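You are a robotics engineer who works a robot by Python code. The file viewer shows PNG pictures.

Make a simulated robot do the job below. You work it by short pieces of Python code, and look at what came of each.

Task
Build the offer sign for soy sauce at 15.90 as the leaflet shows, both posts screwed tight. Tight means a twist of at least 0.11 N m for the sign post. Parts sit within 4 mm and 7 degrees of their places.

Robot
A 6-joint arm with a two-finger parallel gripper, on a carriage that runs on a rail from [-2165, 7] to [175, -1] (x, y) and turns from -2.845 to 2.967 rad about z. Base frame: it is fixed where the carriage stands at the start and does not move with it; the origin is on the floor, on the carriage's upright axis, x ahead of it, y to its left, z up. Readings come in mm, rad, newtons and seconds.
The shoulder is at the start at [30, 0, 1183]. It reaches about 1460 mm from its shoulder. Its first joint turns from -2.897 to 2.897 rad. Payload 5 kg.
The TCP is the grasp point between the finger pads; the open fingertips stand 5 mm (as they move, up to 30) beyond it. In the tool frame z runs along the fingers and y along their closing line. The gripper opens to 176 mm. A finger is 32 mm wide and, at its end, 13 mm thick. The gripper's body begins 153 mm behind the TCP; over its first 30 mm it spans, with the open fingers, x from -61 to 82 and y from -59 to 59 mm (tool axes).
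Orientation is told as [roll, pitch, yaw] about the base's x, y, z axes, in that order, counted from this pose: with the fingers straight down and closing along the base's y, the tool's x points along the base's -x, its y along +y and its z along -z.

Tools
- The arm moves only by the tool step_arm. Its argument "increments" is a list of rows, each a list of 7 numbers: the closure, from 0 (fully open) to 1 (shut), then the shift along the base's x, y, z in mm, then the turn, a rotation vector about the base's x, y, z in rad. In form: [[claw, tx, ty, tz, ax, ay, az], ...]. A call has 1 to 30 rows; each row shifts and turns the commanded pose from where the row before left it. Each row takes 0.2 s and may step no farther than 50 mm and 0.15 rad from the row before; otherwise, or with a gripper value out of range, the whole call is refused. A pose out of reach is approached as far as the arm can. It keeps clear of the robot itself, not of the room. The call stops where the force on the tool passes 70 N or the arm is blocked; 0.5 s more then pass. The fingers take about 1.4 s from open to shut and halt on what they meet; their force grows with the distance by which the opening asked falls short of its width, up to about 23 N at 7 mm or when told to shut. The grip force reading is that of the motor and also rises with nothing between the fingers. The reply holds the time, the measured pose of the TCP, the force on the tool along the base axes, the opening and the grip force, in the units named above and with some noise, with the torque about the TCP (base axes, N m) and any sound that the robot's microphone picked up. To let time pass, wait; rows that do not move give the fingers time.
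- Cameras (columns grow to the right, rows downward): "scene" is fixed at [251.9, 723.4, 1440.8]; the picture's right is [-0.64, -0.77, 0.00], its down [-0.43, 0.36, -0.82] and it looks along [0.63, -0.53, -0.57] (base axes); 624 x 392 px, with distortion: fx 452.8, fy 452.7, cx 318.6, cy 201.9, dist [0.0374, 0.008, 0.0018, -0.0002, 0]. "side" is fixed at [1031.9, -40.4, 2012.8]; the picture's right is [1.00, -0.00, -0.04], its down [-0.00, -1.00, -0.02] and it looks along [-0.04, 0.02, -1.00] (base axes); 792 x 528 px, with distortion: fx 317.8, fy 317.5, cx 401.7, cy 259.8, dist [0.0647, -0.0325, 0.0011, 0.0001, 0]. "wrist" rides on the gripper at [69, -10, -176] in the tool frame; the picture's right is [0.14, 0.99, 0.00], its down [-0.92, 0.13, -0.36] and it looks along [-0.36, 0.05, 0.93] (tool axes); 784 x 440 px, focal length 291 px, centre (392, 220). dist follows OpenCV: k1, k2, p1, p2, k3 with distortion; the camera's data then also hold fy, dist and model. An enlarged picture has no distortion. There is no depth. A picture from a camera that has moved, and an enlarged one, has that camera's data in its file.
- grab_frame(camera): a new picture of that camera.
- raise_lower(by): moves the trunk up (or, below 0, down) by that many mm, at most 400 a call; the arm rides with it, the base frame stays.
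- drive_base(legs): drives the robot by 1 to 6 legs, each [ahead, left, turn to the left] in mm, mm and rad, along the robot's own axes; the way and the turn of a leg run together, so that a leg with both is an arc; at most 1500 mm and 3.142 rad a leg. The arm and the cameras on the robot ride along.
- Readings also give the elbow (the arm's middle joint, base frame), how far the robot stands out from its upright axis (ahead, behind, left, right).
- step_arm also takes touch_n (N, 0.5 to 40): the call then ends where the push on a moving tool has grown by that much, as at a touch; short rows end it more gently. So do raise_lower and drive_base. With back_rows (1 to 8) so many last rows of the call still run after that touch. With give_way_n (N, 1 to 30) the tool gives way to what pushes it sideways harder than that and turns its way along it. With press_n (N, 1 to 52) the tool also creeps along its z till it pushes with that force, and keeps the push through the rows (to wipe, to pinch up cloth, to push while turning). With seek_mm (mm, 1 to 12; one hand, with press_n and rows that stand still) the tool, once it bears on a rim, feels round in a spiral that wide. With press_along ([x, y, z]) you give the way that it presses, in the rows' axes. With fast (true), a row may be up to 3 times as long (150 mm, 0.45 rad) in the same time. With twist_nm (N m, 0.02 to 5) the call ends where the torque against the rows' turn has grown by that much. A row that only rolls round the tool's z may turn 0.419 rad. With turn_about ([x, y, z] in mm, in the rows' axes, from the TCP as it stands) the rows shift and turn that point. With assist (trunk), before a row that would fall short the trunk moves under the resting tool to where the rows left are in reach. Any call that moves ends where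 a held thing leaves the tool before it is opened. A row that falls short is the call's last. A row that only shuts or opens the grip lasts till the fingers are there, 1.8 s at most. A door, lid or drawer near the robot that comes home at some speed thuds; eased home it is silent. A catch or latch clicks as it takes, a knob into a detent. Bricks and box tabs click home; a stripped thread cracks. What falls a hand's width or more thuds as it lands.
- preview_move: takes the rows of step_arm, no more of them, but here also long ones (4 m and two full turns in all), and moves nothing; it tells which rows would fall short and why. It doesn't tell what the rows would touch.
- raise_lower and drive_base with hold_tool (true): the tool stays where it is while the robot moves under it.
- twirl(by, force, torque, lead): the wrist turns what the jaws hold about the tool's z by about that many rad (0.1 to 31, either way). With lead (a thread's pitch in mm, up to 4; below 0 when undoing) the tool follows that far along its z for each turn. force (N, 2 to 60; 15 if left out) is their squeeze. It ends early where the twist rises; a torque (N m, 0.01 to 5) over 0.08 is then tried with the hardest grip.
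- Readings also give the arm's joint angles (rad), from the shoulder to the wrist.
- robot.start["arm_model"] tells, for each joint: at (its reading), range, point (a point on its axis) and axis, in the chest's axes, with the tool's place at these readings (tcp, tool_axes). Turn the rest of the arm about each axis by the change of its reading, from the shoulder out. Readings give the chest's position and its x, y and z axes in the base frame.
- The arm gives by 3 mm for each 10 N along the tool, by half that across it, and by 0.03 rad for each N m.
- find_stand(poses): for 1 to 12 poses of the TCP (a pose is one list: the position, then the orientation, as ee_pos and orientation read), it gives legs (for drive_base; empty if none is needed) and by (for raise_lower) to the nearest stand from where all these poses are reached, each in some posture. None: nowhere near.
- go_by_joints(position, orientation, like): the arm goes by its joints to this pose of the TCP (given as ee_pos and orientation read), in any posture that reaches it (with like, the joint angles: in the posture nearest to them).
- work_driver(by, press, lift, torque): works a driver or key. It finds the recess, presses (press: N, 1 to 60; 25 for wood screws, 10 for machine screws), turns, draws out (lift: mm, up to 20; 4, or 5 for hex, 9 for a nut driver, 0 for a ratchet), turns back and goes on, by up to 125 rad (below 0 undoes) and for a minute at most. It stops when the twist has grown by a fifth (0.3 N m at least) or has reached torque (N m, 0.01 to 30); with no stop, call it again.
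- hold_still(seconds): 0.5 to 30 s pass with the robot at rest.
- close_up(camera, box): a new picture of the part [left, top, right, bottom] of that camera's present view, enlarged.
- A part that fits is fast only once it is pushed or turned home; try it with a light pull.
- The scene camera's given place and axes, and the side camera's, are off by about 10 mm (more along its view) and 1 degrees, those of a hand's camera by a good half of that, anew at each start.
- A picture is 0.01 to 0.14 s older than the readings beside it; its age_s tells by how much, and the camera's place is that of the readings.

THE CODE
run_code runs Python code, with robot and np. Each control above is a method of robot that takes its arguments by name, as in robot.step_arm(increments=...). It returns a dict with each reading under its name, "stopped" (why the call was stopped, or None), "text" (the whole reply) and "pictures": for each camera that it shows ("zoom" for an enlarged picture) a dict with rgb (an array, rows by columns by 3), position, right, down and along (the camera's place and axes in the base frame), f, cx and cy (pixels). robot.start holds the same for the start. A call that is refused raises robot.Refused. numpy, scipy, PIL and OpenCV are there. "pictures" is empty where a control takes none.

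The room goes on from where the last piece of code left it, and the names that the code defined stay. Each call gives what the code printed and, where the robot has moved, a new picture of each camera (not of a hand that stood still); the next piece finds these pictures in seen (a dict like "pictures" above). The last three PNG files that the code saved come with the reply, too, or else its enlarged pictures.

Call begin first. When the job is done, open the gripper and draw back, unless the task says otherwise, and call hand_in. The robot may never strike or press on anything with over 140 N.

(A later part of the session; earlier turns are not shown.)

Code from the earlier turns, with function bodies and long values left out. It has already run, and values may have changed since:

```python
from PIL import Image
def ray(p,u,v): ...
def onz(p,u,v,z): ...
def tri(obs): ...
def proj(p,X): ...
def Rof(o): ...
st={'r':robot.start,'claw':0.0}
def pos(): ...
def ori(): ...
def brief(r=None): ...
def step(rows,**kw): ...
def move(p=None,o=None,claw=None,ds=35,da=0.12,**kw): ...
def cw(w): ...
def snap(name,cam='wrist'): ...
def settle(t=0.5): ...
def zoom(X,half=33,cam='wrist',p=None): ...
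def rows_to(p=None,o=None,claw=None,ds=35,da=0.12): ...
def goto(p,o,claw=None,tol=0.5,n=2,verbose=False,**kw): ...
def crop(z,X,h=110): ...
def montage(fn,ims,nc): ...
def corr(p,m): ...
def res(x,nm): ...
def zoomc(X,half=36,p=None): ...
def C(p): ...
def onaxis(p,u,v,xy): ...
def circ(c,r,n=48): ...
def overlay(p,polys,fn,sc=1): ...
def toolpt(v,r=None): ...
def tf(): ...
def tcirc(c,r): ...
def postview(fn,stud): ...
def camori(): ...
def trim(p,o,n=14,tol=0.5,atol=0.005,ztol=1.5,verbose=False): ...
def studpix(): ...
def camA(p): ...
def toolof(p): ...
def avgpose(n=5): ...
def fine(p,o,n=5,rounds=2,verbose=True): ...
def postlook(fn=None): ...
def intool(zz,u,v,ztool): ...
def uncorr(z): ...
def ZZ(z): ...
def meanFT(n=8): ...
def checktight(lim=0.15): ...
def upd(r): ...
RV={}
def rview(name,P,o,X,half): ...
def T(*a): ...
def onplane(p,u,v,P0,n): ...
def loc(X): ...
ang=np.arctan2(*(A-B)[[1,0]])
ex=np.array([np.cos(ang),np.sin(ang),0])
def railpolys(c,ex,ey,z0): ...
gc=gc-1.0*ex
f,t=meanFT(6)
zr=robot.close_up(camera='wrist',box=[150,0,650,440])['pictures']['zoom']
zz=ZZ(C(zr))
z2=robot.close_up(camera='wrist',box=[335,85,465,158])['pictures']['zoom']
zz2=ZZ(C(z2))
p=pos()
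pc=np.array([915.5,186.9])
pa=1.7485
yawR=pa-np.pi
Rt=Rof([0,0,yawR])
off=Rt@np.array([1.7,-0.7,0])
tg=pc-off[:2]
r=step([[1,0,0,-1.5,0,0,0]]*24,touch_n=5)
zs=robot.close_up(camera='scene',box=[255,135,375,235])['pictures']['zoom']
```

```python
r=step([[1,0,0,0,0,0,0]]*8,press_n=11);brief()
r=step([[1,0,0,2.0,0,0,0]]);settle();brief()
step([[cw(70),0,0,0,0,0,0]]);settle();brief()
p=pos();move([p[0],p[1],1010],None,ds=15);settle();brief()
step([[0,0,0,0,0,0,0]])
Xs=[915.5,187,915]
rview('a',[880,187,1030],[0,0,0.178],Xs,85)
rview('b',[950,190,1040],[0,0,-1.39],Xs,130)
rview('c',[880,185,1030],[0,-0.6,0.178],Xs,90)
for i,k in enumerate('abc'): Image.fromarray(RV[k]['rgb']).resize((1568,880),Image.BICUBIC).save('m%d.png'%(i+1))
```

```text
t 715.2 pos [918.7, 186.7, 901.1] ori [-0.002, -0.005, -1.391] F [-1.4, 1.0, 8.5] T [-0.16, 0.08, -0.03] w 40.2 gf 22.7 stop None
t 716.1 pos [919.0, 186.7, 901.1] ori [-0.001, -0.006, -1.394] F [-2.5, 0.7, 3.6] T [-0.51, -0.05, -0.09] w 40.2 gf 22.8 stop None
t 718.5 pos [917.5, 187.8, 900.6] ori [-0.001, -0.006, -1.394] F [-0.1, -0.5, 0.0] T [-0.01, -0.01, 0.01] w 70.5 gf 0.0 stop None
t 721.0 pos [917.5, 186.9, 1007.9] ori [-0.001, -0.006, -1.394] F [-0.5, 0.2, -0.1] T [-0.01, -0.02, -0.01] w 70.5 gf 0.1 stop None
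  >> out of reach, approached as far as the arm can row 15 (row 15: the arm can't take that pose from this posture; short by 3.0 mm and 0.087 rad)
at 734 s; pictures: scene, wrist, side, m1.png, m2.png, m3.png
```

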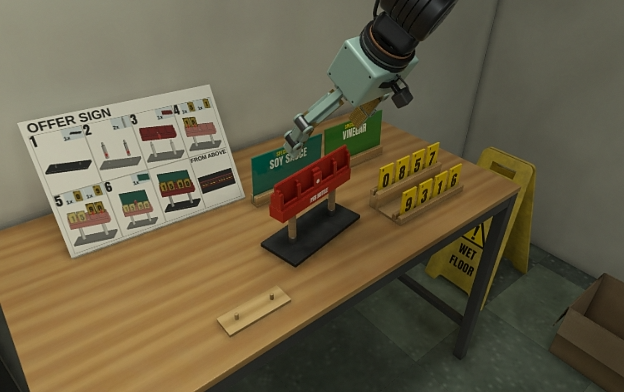

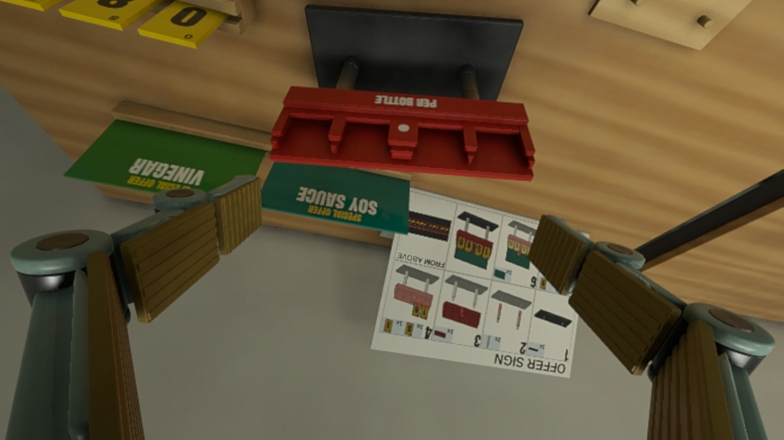

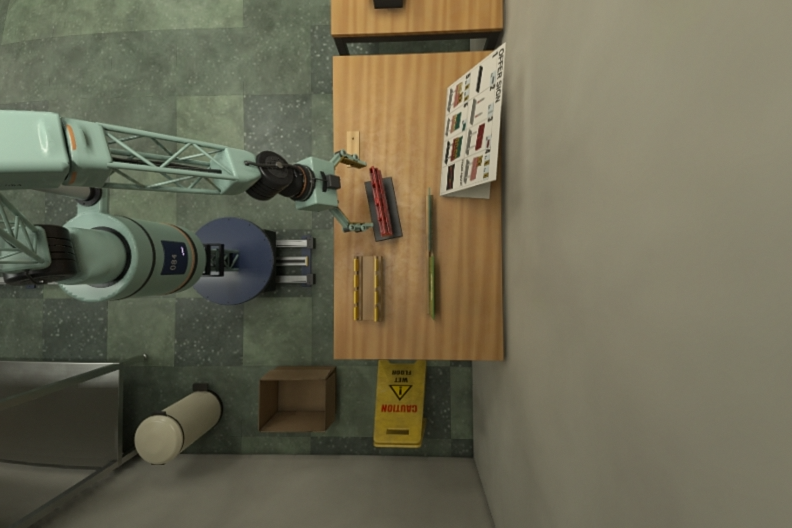

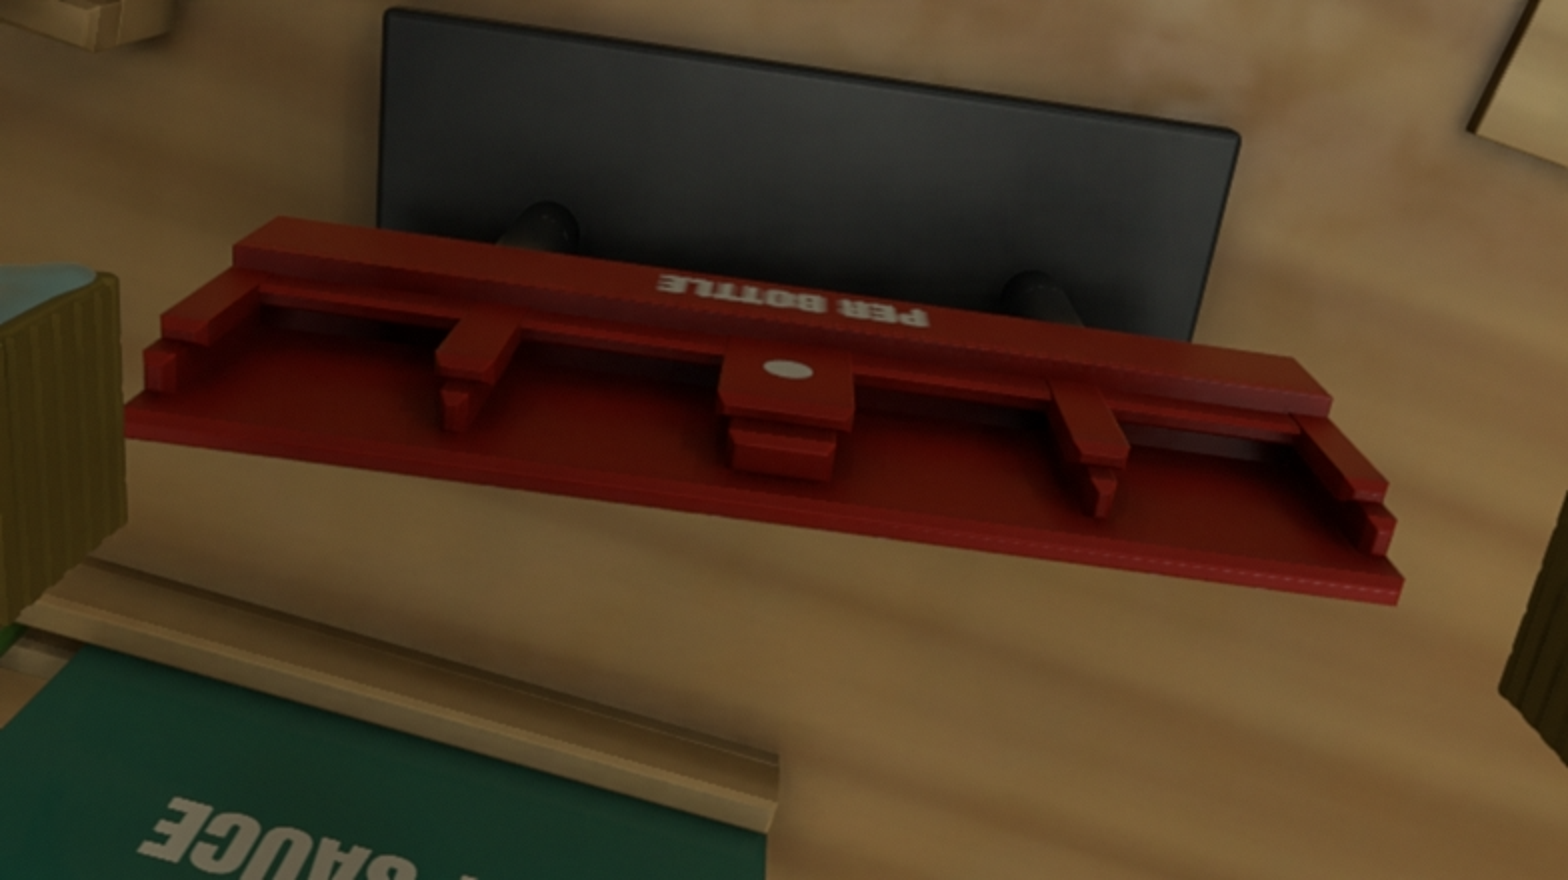

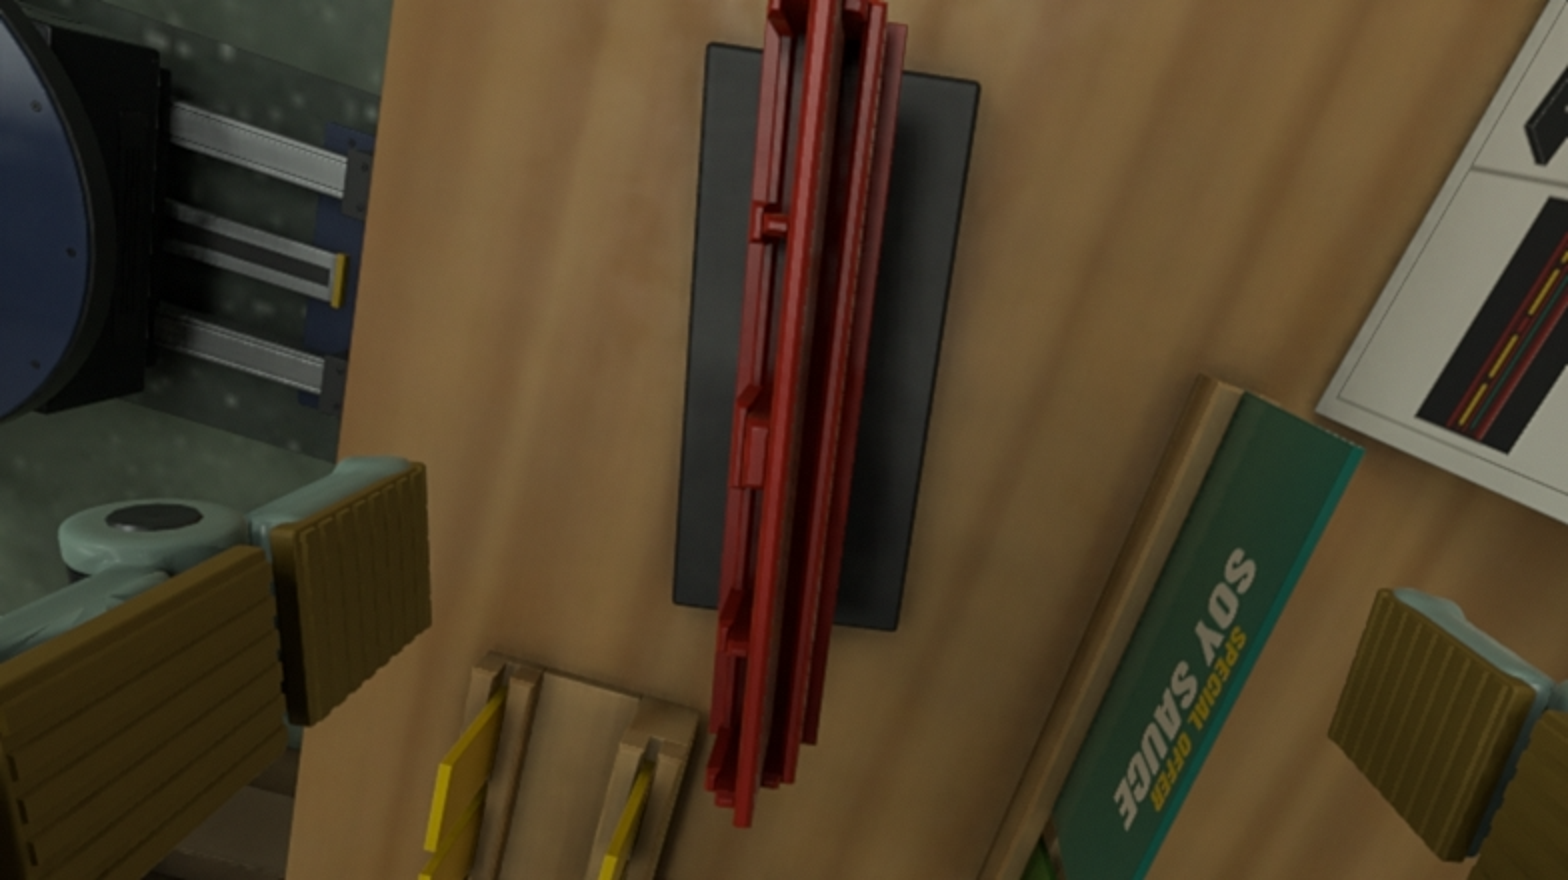

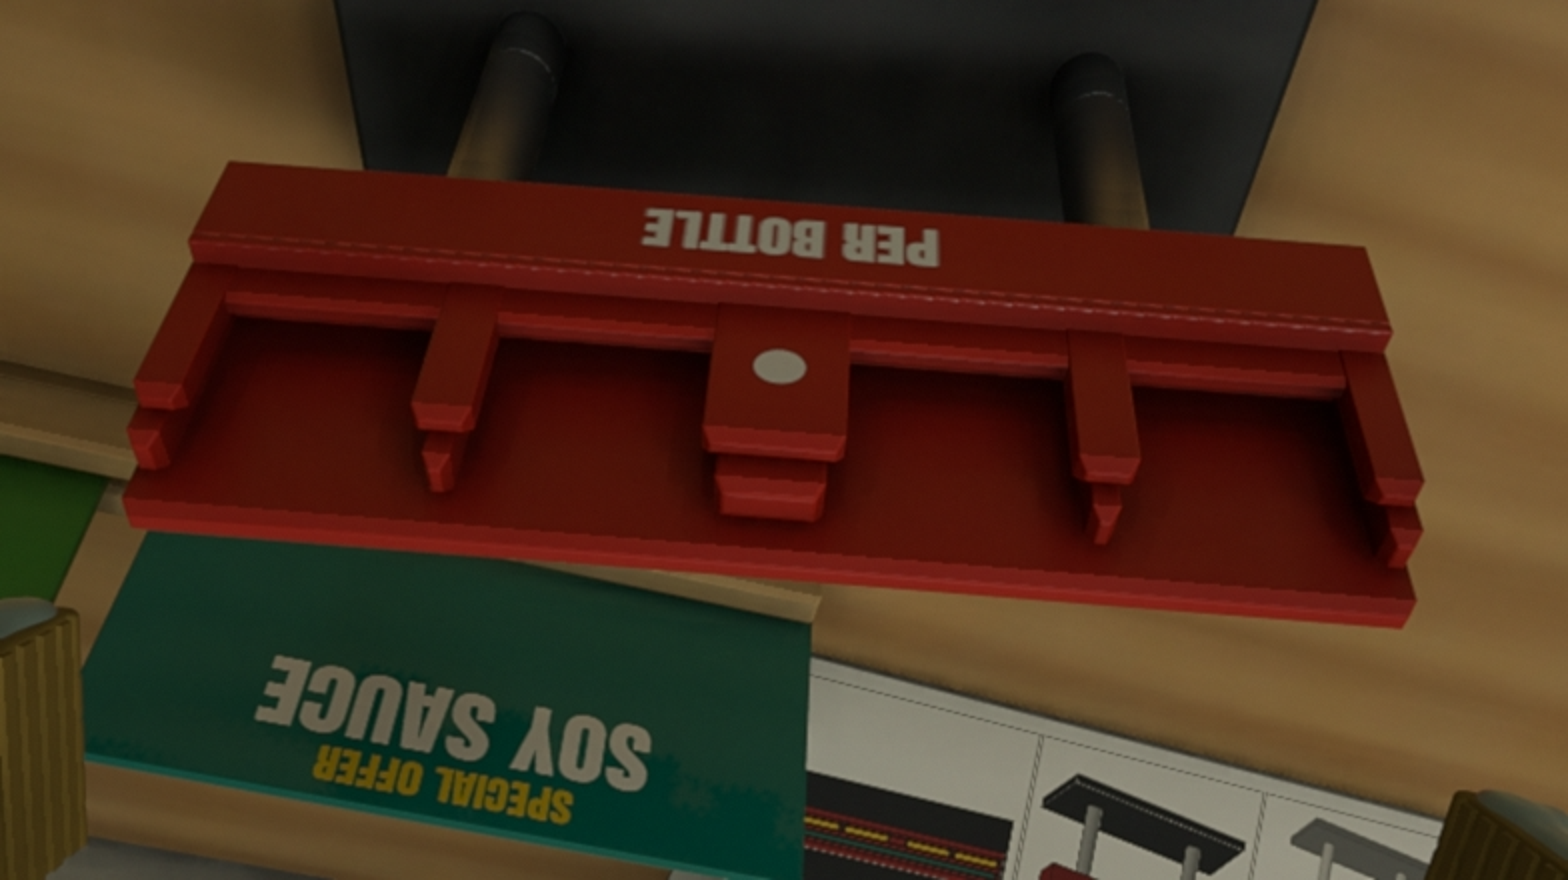

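```python
print(st['r']['joint angles'],pos(),ori())
D1=T(('a',456,415),('b',736,650),('c',440,476));D2=T(('a',1104,502),('b',774,225),('c',1105,531));print(D1,D2)
print('ends',T(('a',157,376),('c',148,453)),T(('a',1381,540),('c',1402,552)))
goto([870,185,1050],[0,0,0],n=0);brief();print(st['r']['joint angles'])
Xd=[855,-130,840]
rview('a',[815,-130,990],[0,0,0],Xd,95)
rview('b',[860,-120,1000],[0,0,-1.57],Xd,130)
rview('c',[850,-150,1000],[0,0,1.57],Xd,130)
for i,k in enumerate('abc'): Image.fromarray(RV[k]['rgb']).resize((1568,880),Image.BICUBIC).save('m%d.png'%(i+1))
```

```text
[-0.239, 0.614, 0.0, 1.974, -1.695, 0.073, 1.812] [ 884.   183.9 1030. ] [ 0.   -0.57  0.1 ]
(array([920.15, 125.71, 939.95]), array([0.64, 0.87, 0.83])) (array([898.95, 245.06, 940.03]), array([0.35, 1.32, 1.07]))
ends (array([931.49,  71.65, 938.08]), array([0.3, 0.3])) (array([890.56, 297.95, 938.41]), array([0.37, 0.37]))
  >> out of reach, approached as far as the arm can row 1 (row 1: the arm can't take that pose from this posture; short by 5.0 mm and 0.105 rad)
t 734.7 pos [884.1, 183.9, 1030.0] ori [0.001, -0.568, 0.104] F [-0.6, 0.4, -0.1] T [0.0, -0.01, 0.02] w 176.3 gf 0.1 stop None
[-0.239, 0.614, 0.0, 1.974, -1.695, 0.073, 1.812]
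at 749 s; pictures: scene, wrist, side, m1.png, m2.png, m3.png
```

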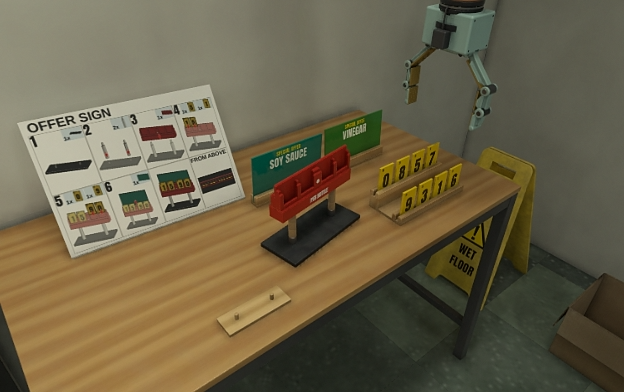

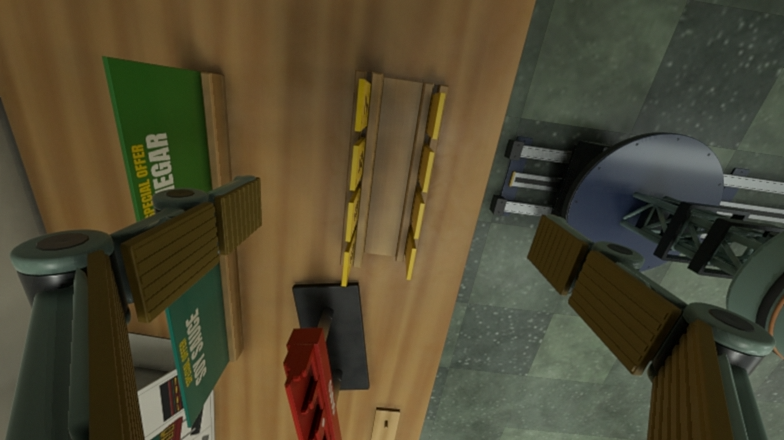

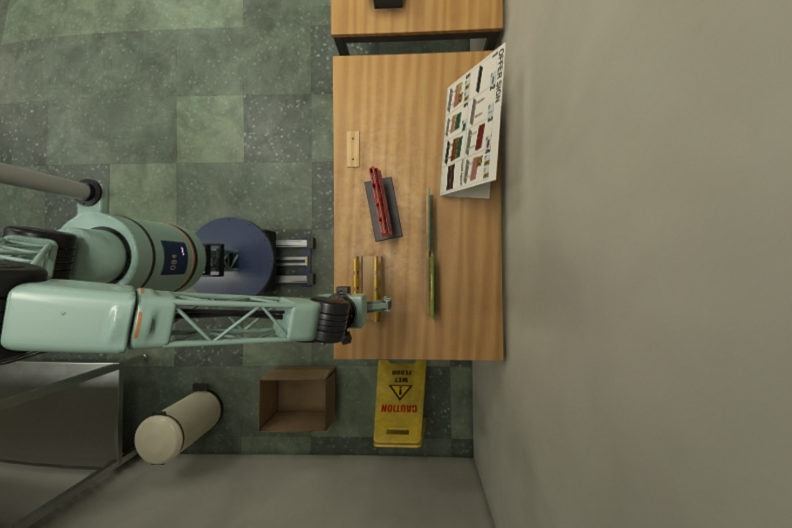

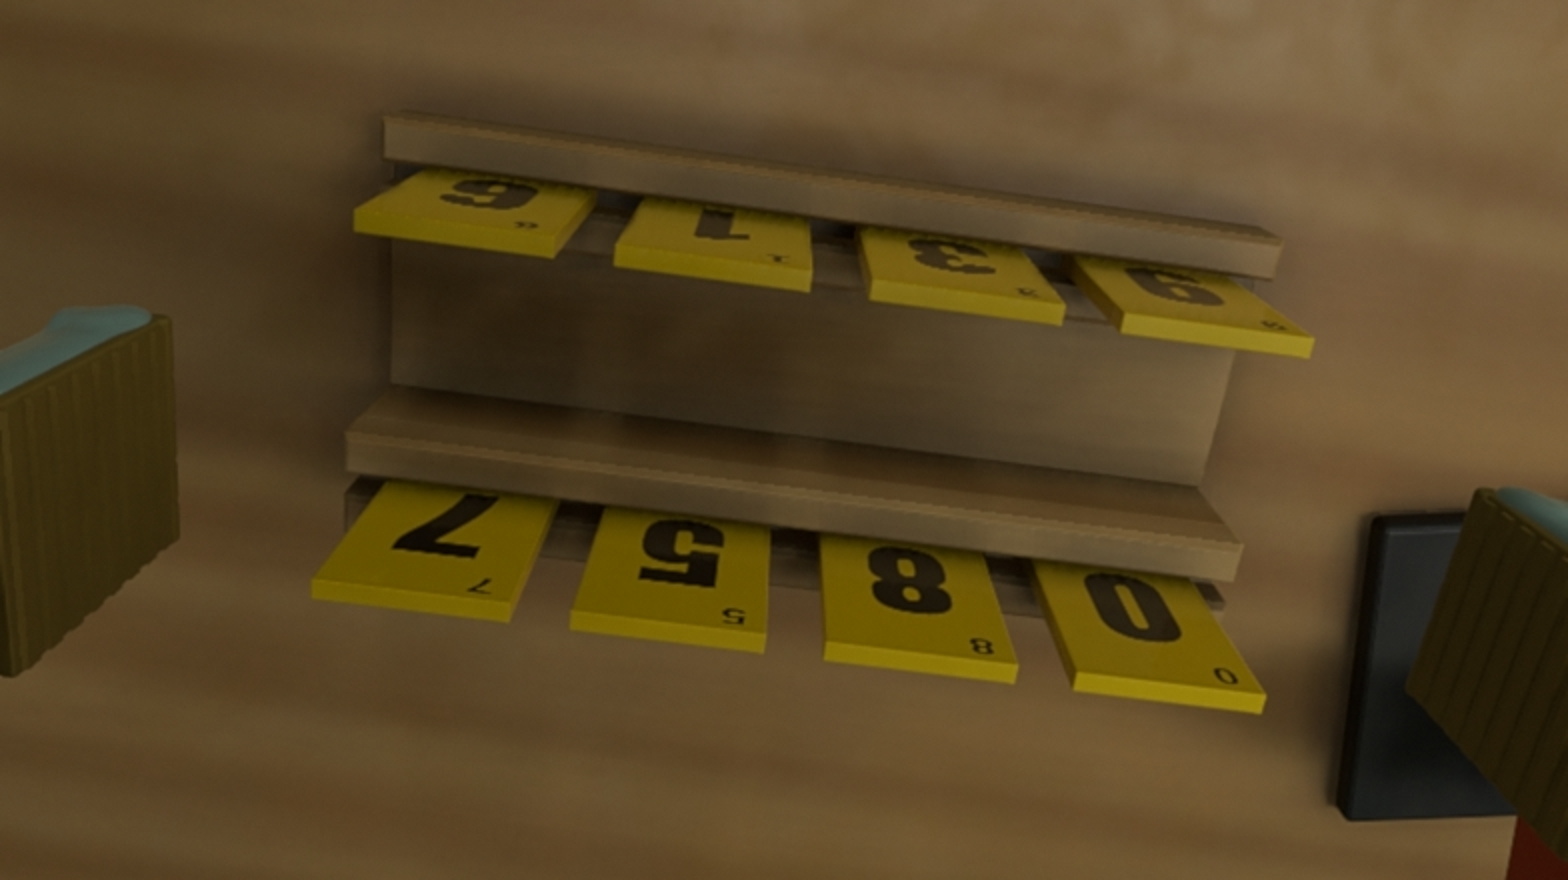

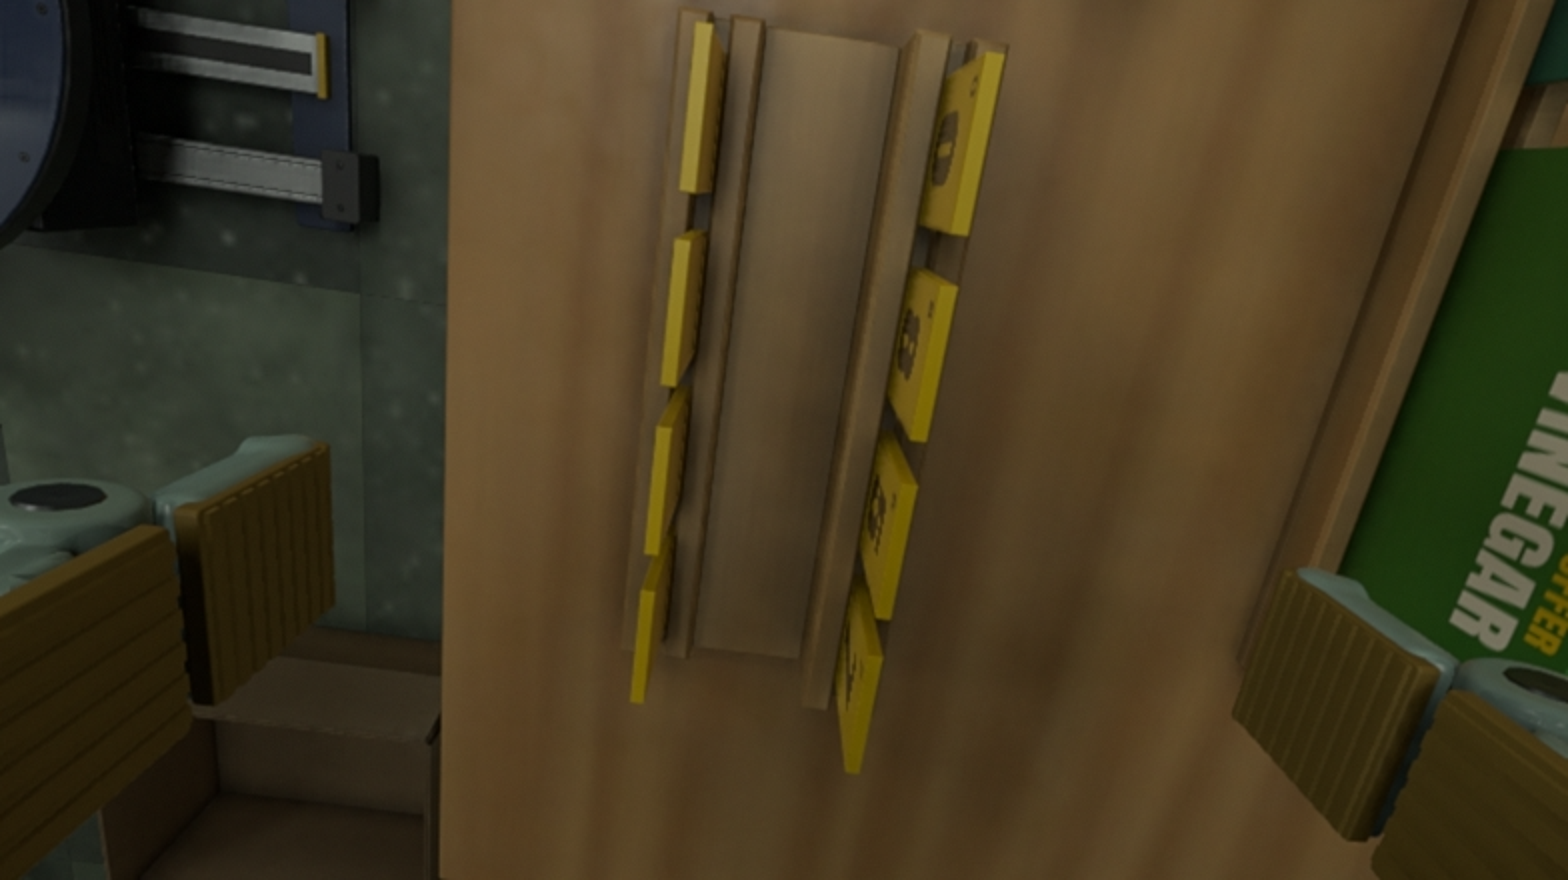

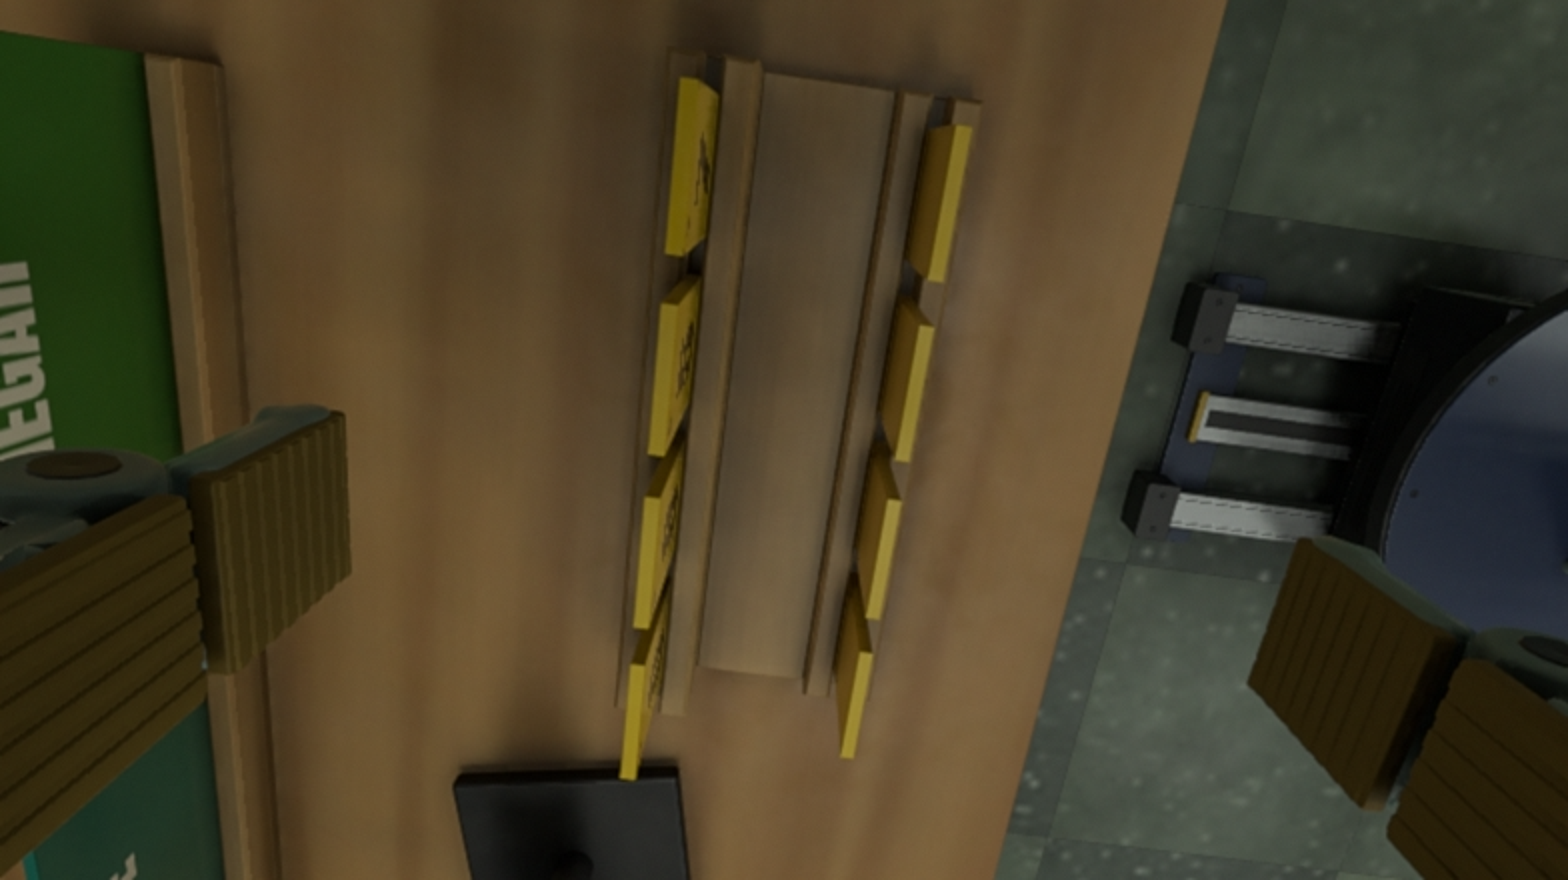

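```python
dg={'1':[[(616,258),(652,553),(926,323)],[(811,282),(665,427),(902,460)]],
'9':[[(1122,324),(688,191),(865,653)],[(1311,348),(704,23),(847,756)]],
'5':[[(572,619),(883,618),(669,302)],[(765,642),(908,486),(656,455)]],
'0':[[(1075,682),(959,235),(638,666)],[(1264,703),(994,53),(628,778)]]}
DG={}
for k,E in dg.items():
    R_=[T(*[(n,*uv) for n,uv in zip('abc',e)]) for e in E];a,b=R_[0][0],R_[1][0]
    DG[k]=(a+b)/2;print(k,DG[k],'len',np.linalg.norm(a-b),'ang',np.arctan2(-(b-a)[0],(b-a)[1]),R_[0][1],R_[1][1])
print('thick',onz(RV['b'],696/2,23/2,DG['9'][2])-onz(RV['b'],713/2,24/2,DG['9'][2]),onz(RV['b'],984/2,52/2,DG['0'][2])-onz(RV['b'],1005/2,54/2,DG['0'][2]))
print('rack front rail',T(('a',1277,260),('b',695,11),('c',820,694)))
print('rack back rail',T(('a',1238,563),('b',934,34),('c',673,714)))
print(st['r']['joint angles'])
```

```text
1 [ 814.06 -152.73  843.34] len 46.328997094240655 ang 0.0016166809207062178 [0.52 0.36 0.38] [0.51 0.46 0.11]
9 [814.36 -31.86 844.44] len 45.904434613660314 ang 0.00332250015146269 [0.71 0.57 0.58] [0.9  0.72 0.35]
5 [ 894.27 -153.06  874.43] len 46.23969143396664 ang 0.01020599573773632 [0.75 0.61 0.54] [0.74 0.66 0.88]
0 [894.42 -32.34 875.62] len 46.24782912064005 ang -0.0033988669253342623 [0.69 0.55 0.51] [0.97 0.75 0.64]
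thick [-4.93 -0.41  0.  ] [-5.63 -0.29  0.  ]
rack front rail (array([810.55,   6.45, 767.97]), array([ 4.72,  6.91, 10.75]))
rack back rail (array([885.19,   2.26, 810.66]), array([1.15, 0.89, 0.44]))
[0.182, 0.735, 0.0, 1.625, -0.003, 0.78, -1.749]
at 749 s; pictures: none, as the robot has not moved
```

```python
def move(p=None,o=None,claw=None,ds=35,da=0.12,**kw):
    rows=rows_to(p,o,claw,ds,da)
    while rows:
        r=step(rows[:30],**kw);rows=rows[30:]
        if any(k.startswith('out of reach') for k in r): raise RuntimeError('fell short')
        if r['stopped']: print('STOPPED',r['stopped']);break
    return r
YP=-np.pi/2
def digitpoly(c,a,h=80,w=46,t=5):
    u=np.array([-np.sin(a),np.cos(a),0]);n=np.array([np.cos(a),np.sin(a),0]);c=np.array(c,float)
    top=[c+s1*w/2*u+s2*t/2*n for s1,s2 in [(-1,-1),(1,-1),(1,1),(-1,1),(-1,-1)]]
    return [top]+[[q,q-[0,0,h]] for q in top[1:3]]
def hover_digit(k):
    c=DG[k]
    p=pos()
    if p[2]<1000: move([p[0],p[1],1000],None)
    goto([c[0],c[1],max(pos()[2],1000)],[0,0,YP],claw=cw(26),n=0)
    goto([c[0],c[1],c[2]+50],[0,0,YP],n=0)
    fine([c[0],c[1],c[2]+48],[0,0,YP],rounds=1)
    z=C(robot.close_up(camera='wrist',box=[315,135,485,231])['pictures']['zoom'])
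    overlay(z,digitpoly(c,0),'m1.png',1.5);return z
zh=hover_digit('1')
```

```text
fine err [ 0.13 -1.58 -3.5 ] [0.35 0.6  1.55]
at 762 s; pictures: scene, wrist, side, m1.png
```

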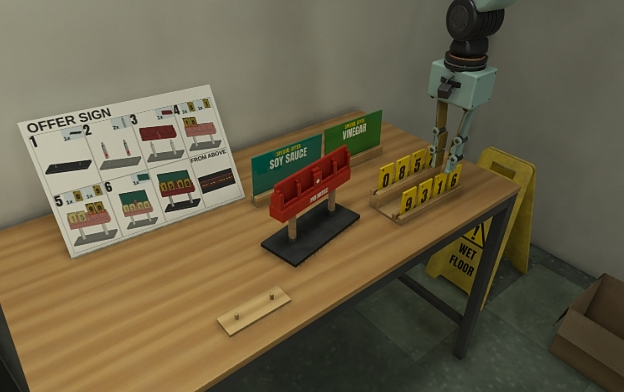

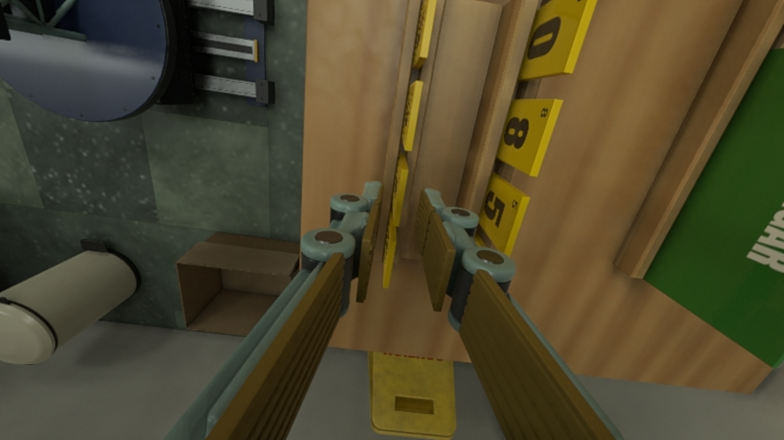

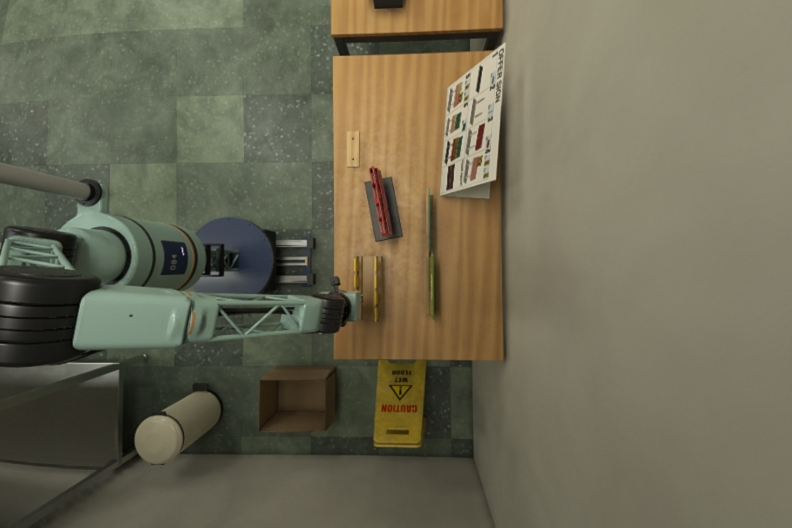

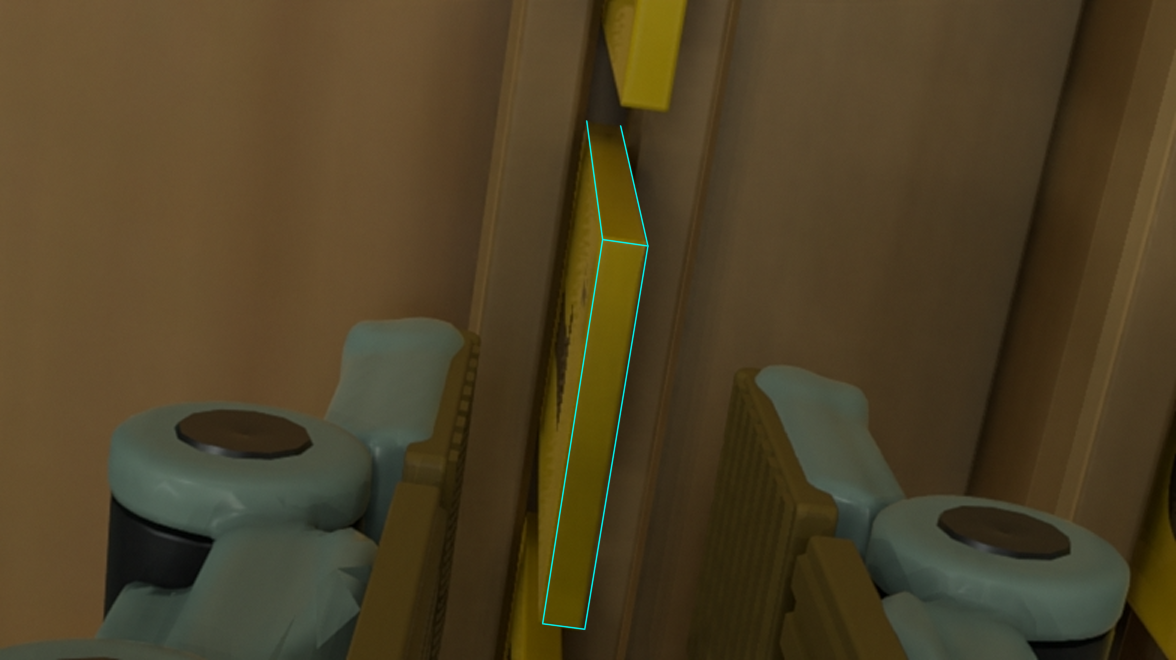

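```python
def toolpoly(zz,pts): 
    z,R,t=zz;return [t+R@np.array(q,float) for q in pts]
def inhand(fn):
    zz=ZZ(C(robot.close_up(camera='wrist',box=[315,145,485,241])['pictures']['zoom']))
    y0,y1=-0.7-2.5,-0.7+2.5
    pl=[toolpoly(zz,[(23,y0,14),(23,y1,14),(-23,y1,14),(-23,y0,14),(23,y0,14),(23,y0,94),(23,y1,94),(23,y1,14)])]
    overlay(zz[0],pl,fn,2);return zz
def pick_digit(k,top):
    c=DG[k]
    r=move([c[0],c[1],top+14],None,ds=8,touch_n=4)
    assert not r['stopped']
    fine([c[0]+0.4,c[1],top+14],[0,0,YP],rounds=1)
    step([[cw(12),0,0,0,0,0,0]]);step([[1,0,0,0,0,0,0]]);settle();brief()
    r=step([[1,0,0,4,0,0,0]]*8,touch_n=8);brief()
    assert not r['stopped']
    p=pos();move([p[0],p[1],1000],None,ds=20);settle();brief()
pick_digit('1',843.8)
zz=inhand('m1.png')
zs=robot.close_up(camera='scene',box=[400,60,520,180])['pictures']['zoom']
Image.fromarray(zs['rgb']).save('m2.png')
```

```text
fine err [-0.19  0.49  0.41] [ 0.27  0.63 -6.66]
t 771.2 pos [814.2, -152.2, 856.4] ori [0.0, 0.001, -1.571] F [-0.7, 0.6, -0.4] T [-0.01, -0.03, -0.01] w 4.8 gf 19.3 stop None
t 773.3 pos [816.9, -151.8, 888.9] ori [0.0, 0.001, -1.571] F [0.3, 0.9, 0.2] T [-0.03, -0.01, 0.04] w 4.8 gf 19.9 stop None
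t 775.5 pos [814.2, -153.1, 1000.6] ori [0.0, 0.001, -1.571] F [-0.1, -0.4, -0.9] T [-0.02, 0.04, 0.0] w 4.8 gf 20.0 stop None
at 775 s; pictures: scene, wrist, side, m1.png, m2.png
```

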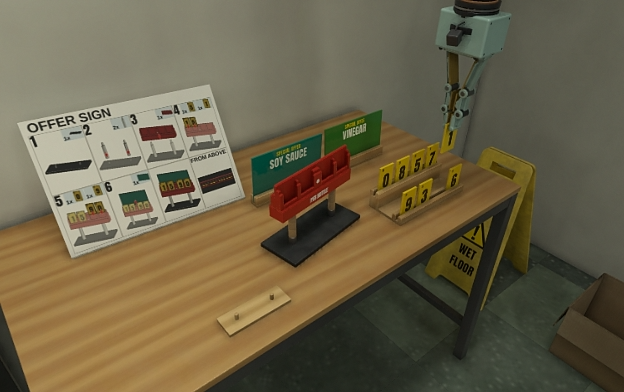

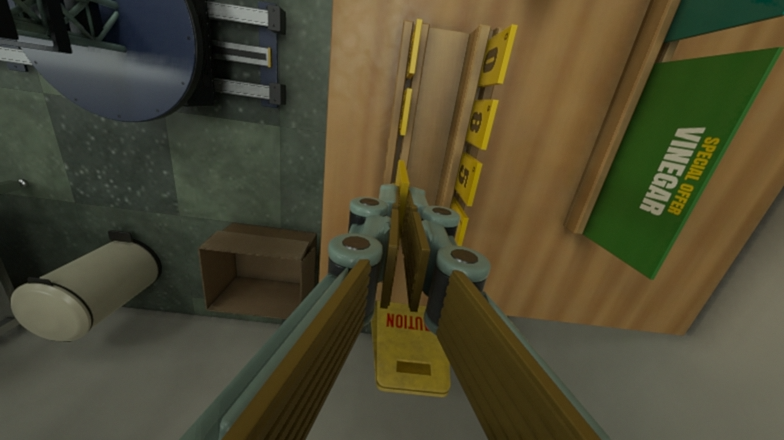

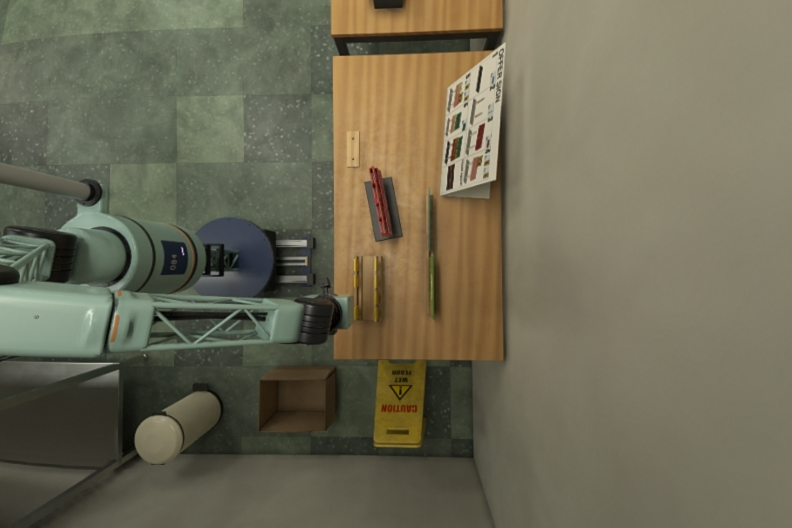

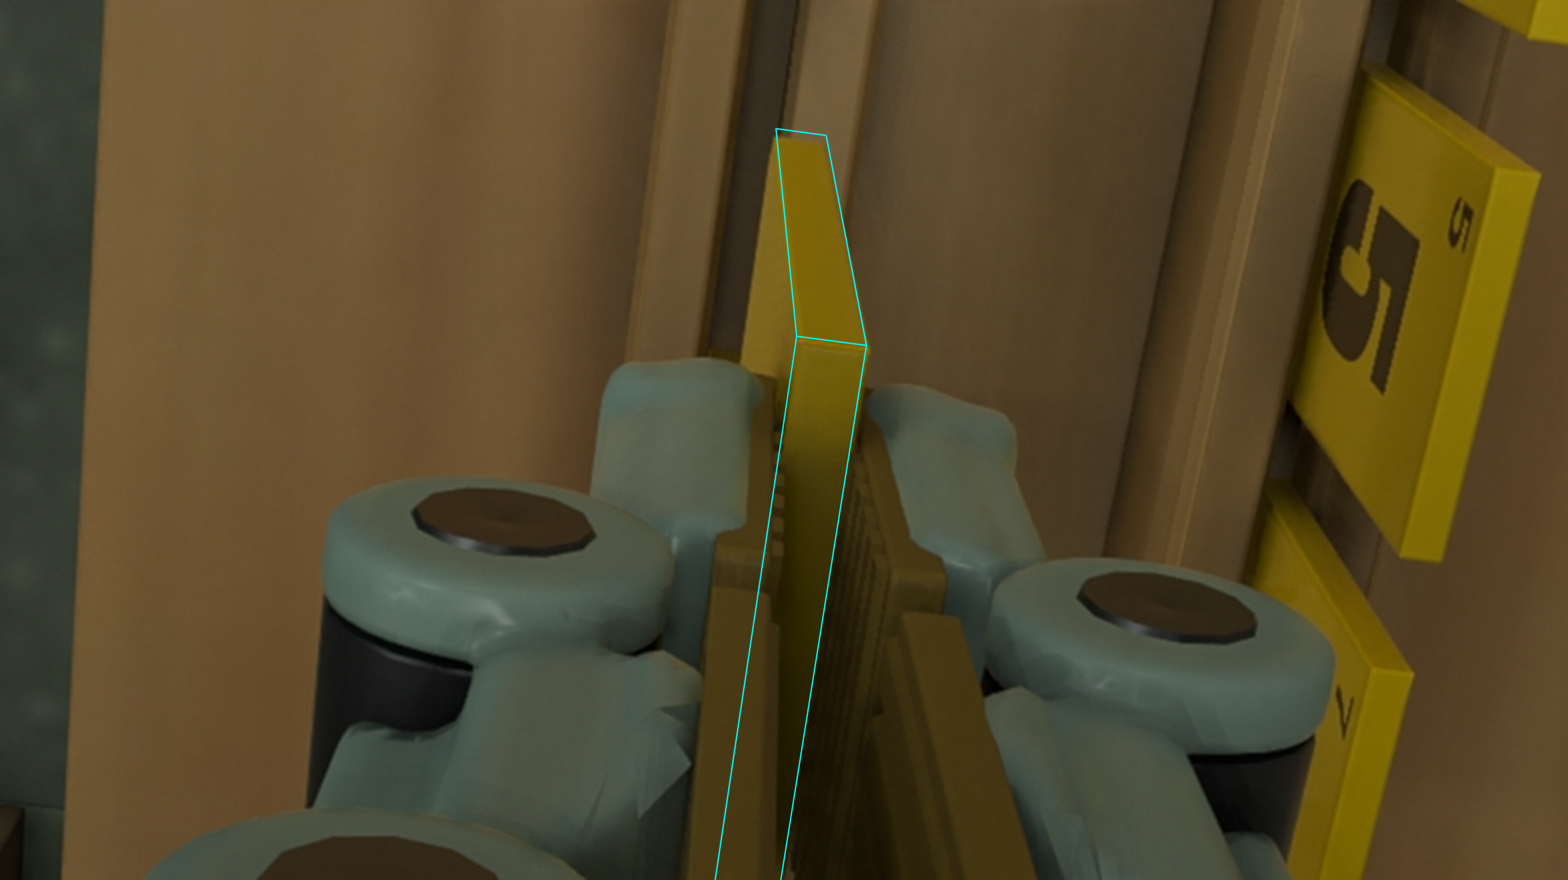

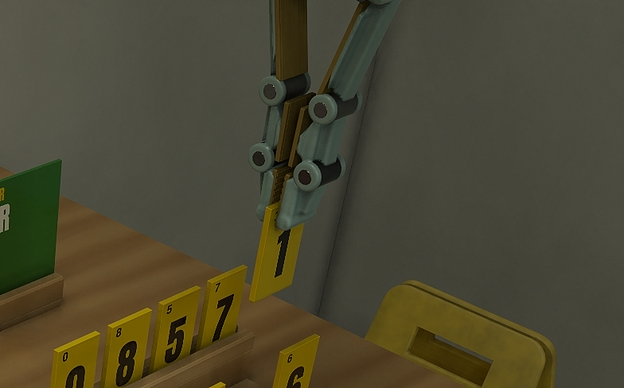

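```python
ra=1.7472;ru=np.array([np.cos(ra),np.sin(ra),0]);rn=np.array([np.sin(ra),-np.cos(ra),0]);S0=np.array([909.3,185.7,0]);YR=ra-np.pi
def RP(a,b,z): return S0+a*ru+b*rn+np.array([0,0,z])
def railmodel():
    pl=[[RP(-117,6.6,950.5),RP(117,6.6,950.5)]]
    for a0,a1 in [(-117,-111),(-63.5,-57.5),(-10,10),(57.5,63.5),(111,117)]:
        pl.append([RP(a0,-3.5,936.5),RP(a1,-3.5,936.5),RP(a1,3.5,936.5),RP(a0,3.5,936.5),RP(a0,-3.5,936.5)])
    return pl
PK={'1':87.25,'5':33.75,'9':-33.75,'0':-87.25}
def hover_place(k,offx=-0.3,offy=-0.7):
    t=RP(PK[k]-offx,-offy,0);st['tg']=t
    p=pos();move([p[0],p[1],1090],None,ds=25)
    goto([t[0],t[1],1090],[0,0,YR],n=0,ds=30)
    goto([t[0],t[1],1054],[0,0,YR],n=0)
    fine([t[0],t[1],1052],[0,0,YR],rounds=2)
    return placeview()
def placeview():
    zz=ZZ(C(robot.close_up(camera='wrist',box=[340,115,470,188])['pictures']['zoom']))
    overlay(zz[0],railmodel(),'m1.png',2)
    Image.fromarray(zz[0]['rgb']).resize((1568,880),Image.BICUBIC).save('m2.png')
    zs=robot.close_up(camera='scene',box=[255,125,375,225])['pictures']['zoom']
    Image.fromarray(zs['rgb']).resize((1248,776),Image.BICUBIC).save('m3.png')
    return zz
zz=hover_place('1')
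```

```text
fine err [ 2.94  0.56 -2.99] [ 2.43 -0.78 -2.68]
  fine err [-0.4   0.85 -1.05] [ 2.43 -0.91 -3.13]
at 793 s; pictures: scene, wrist, side, m1.png, m2.png, m3.png
```

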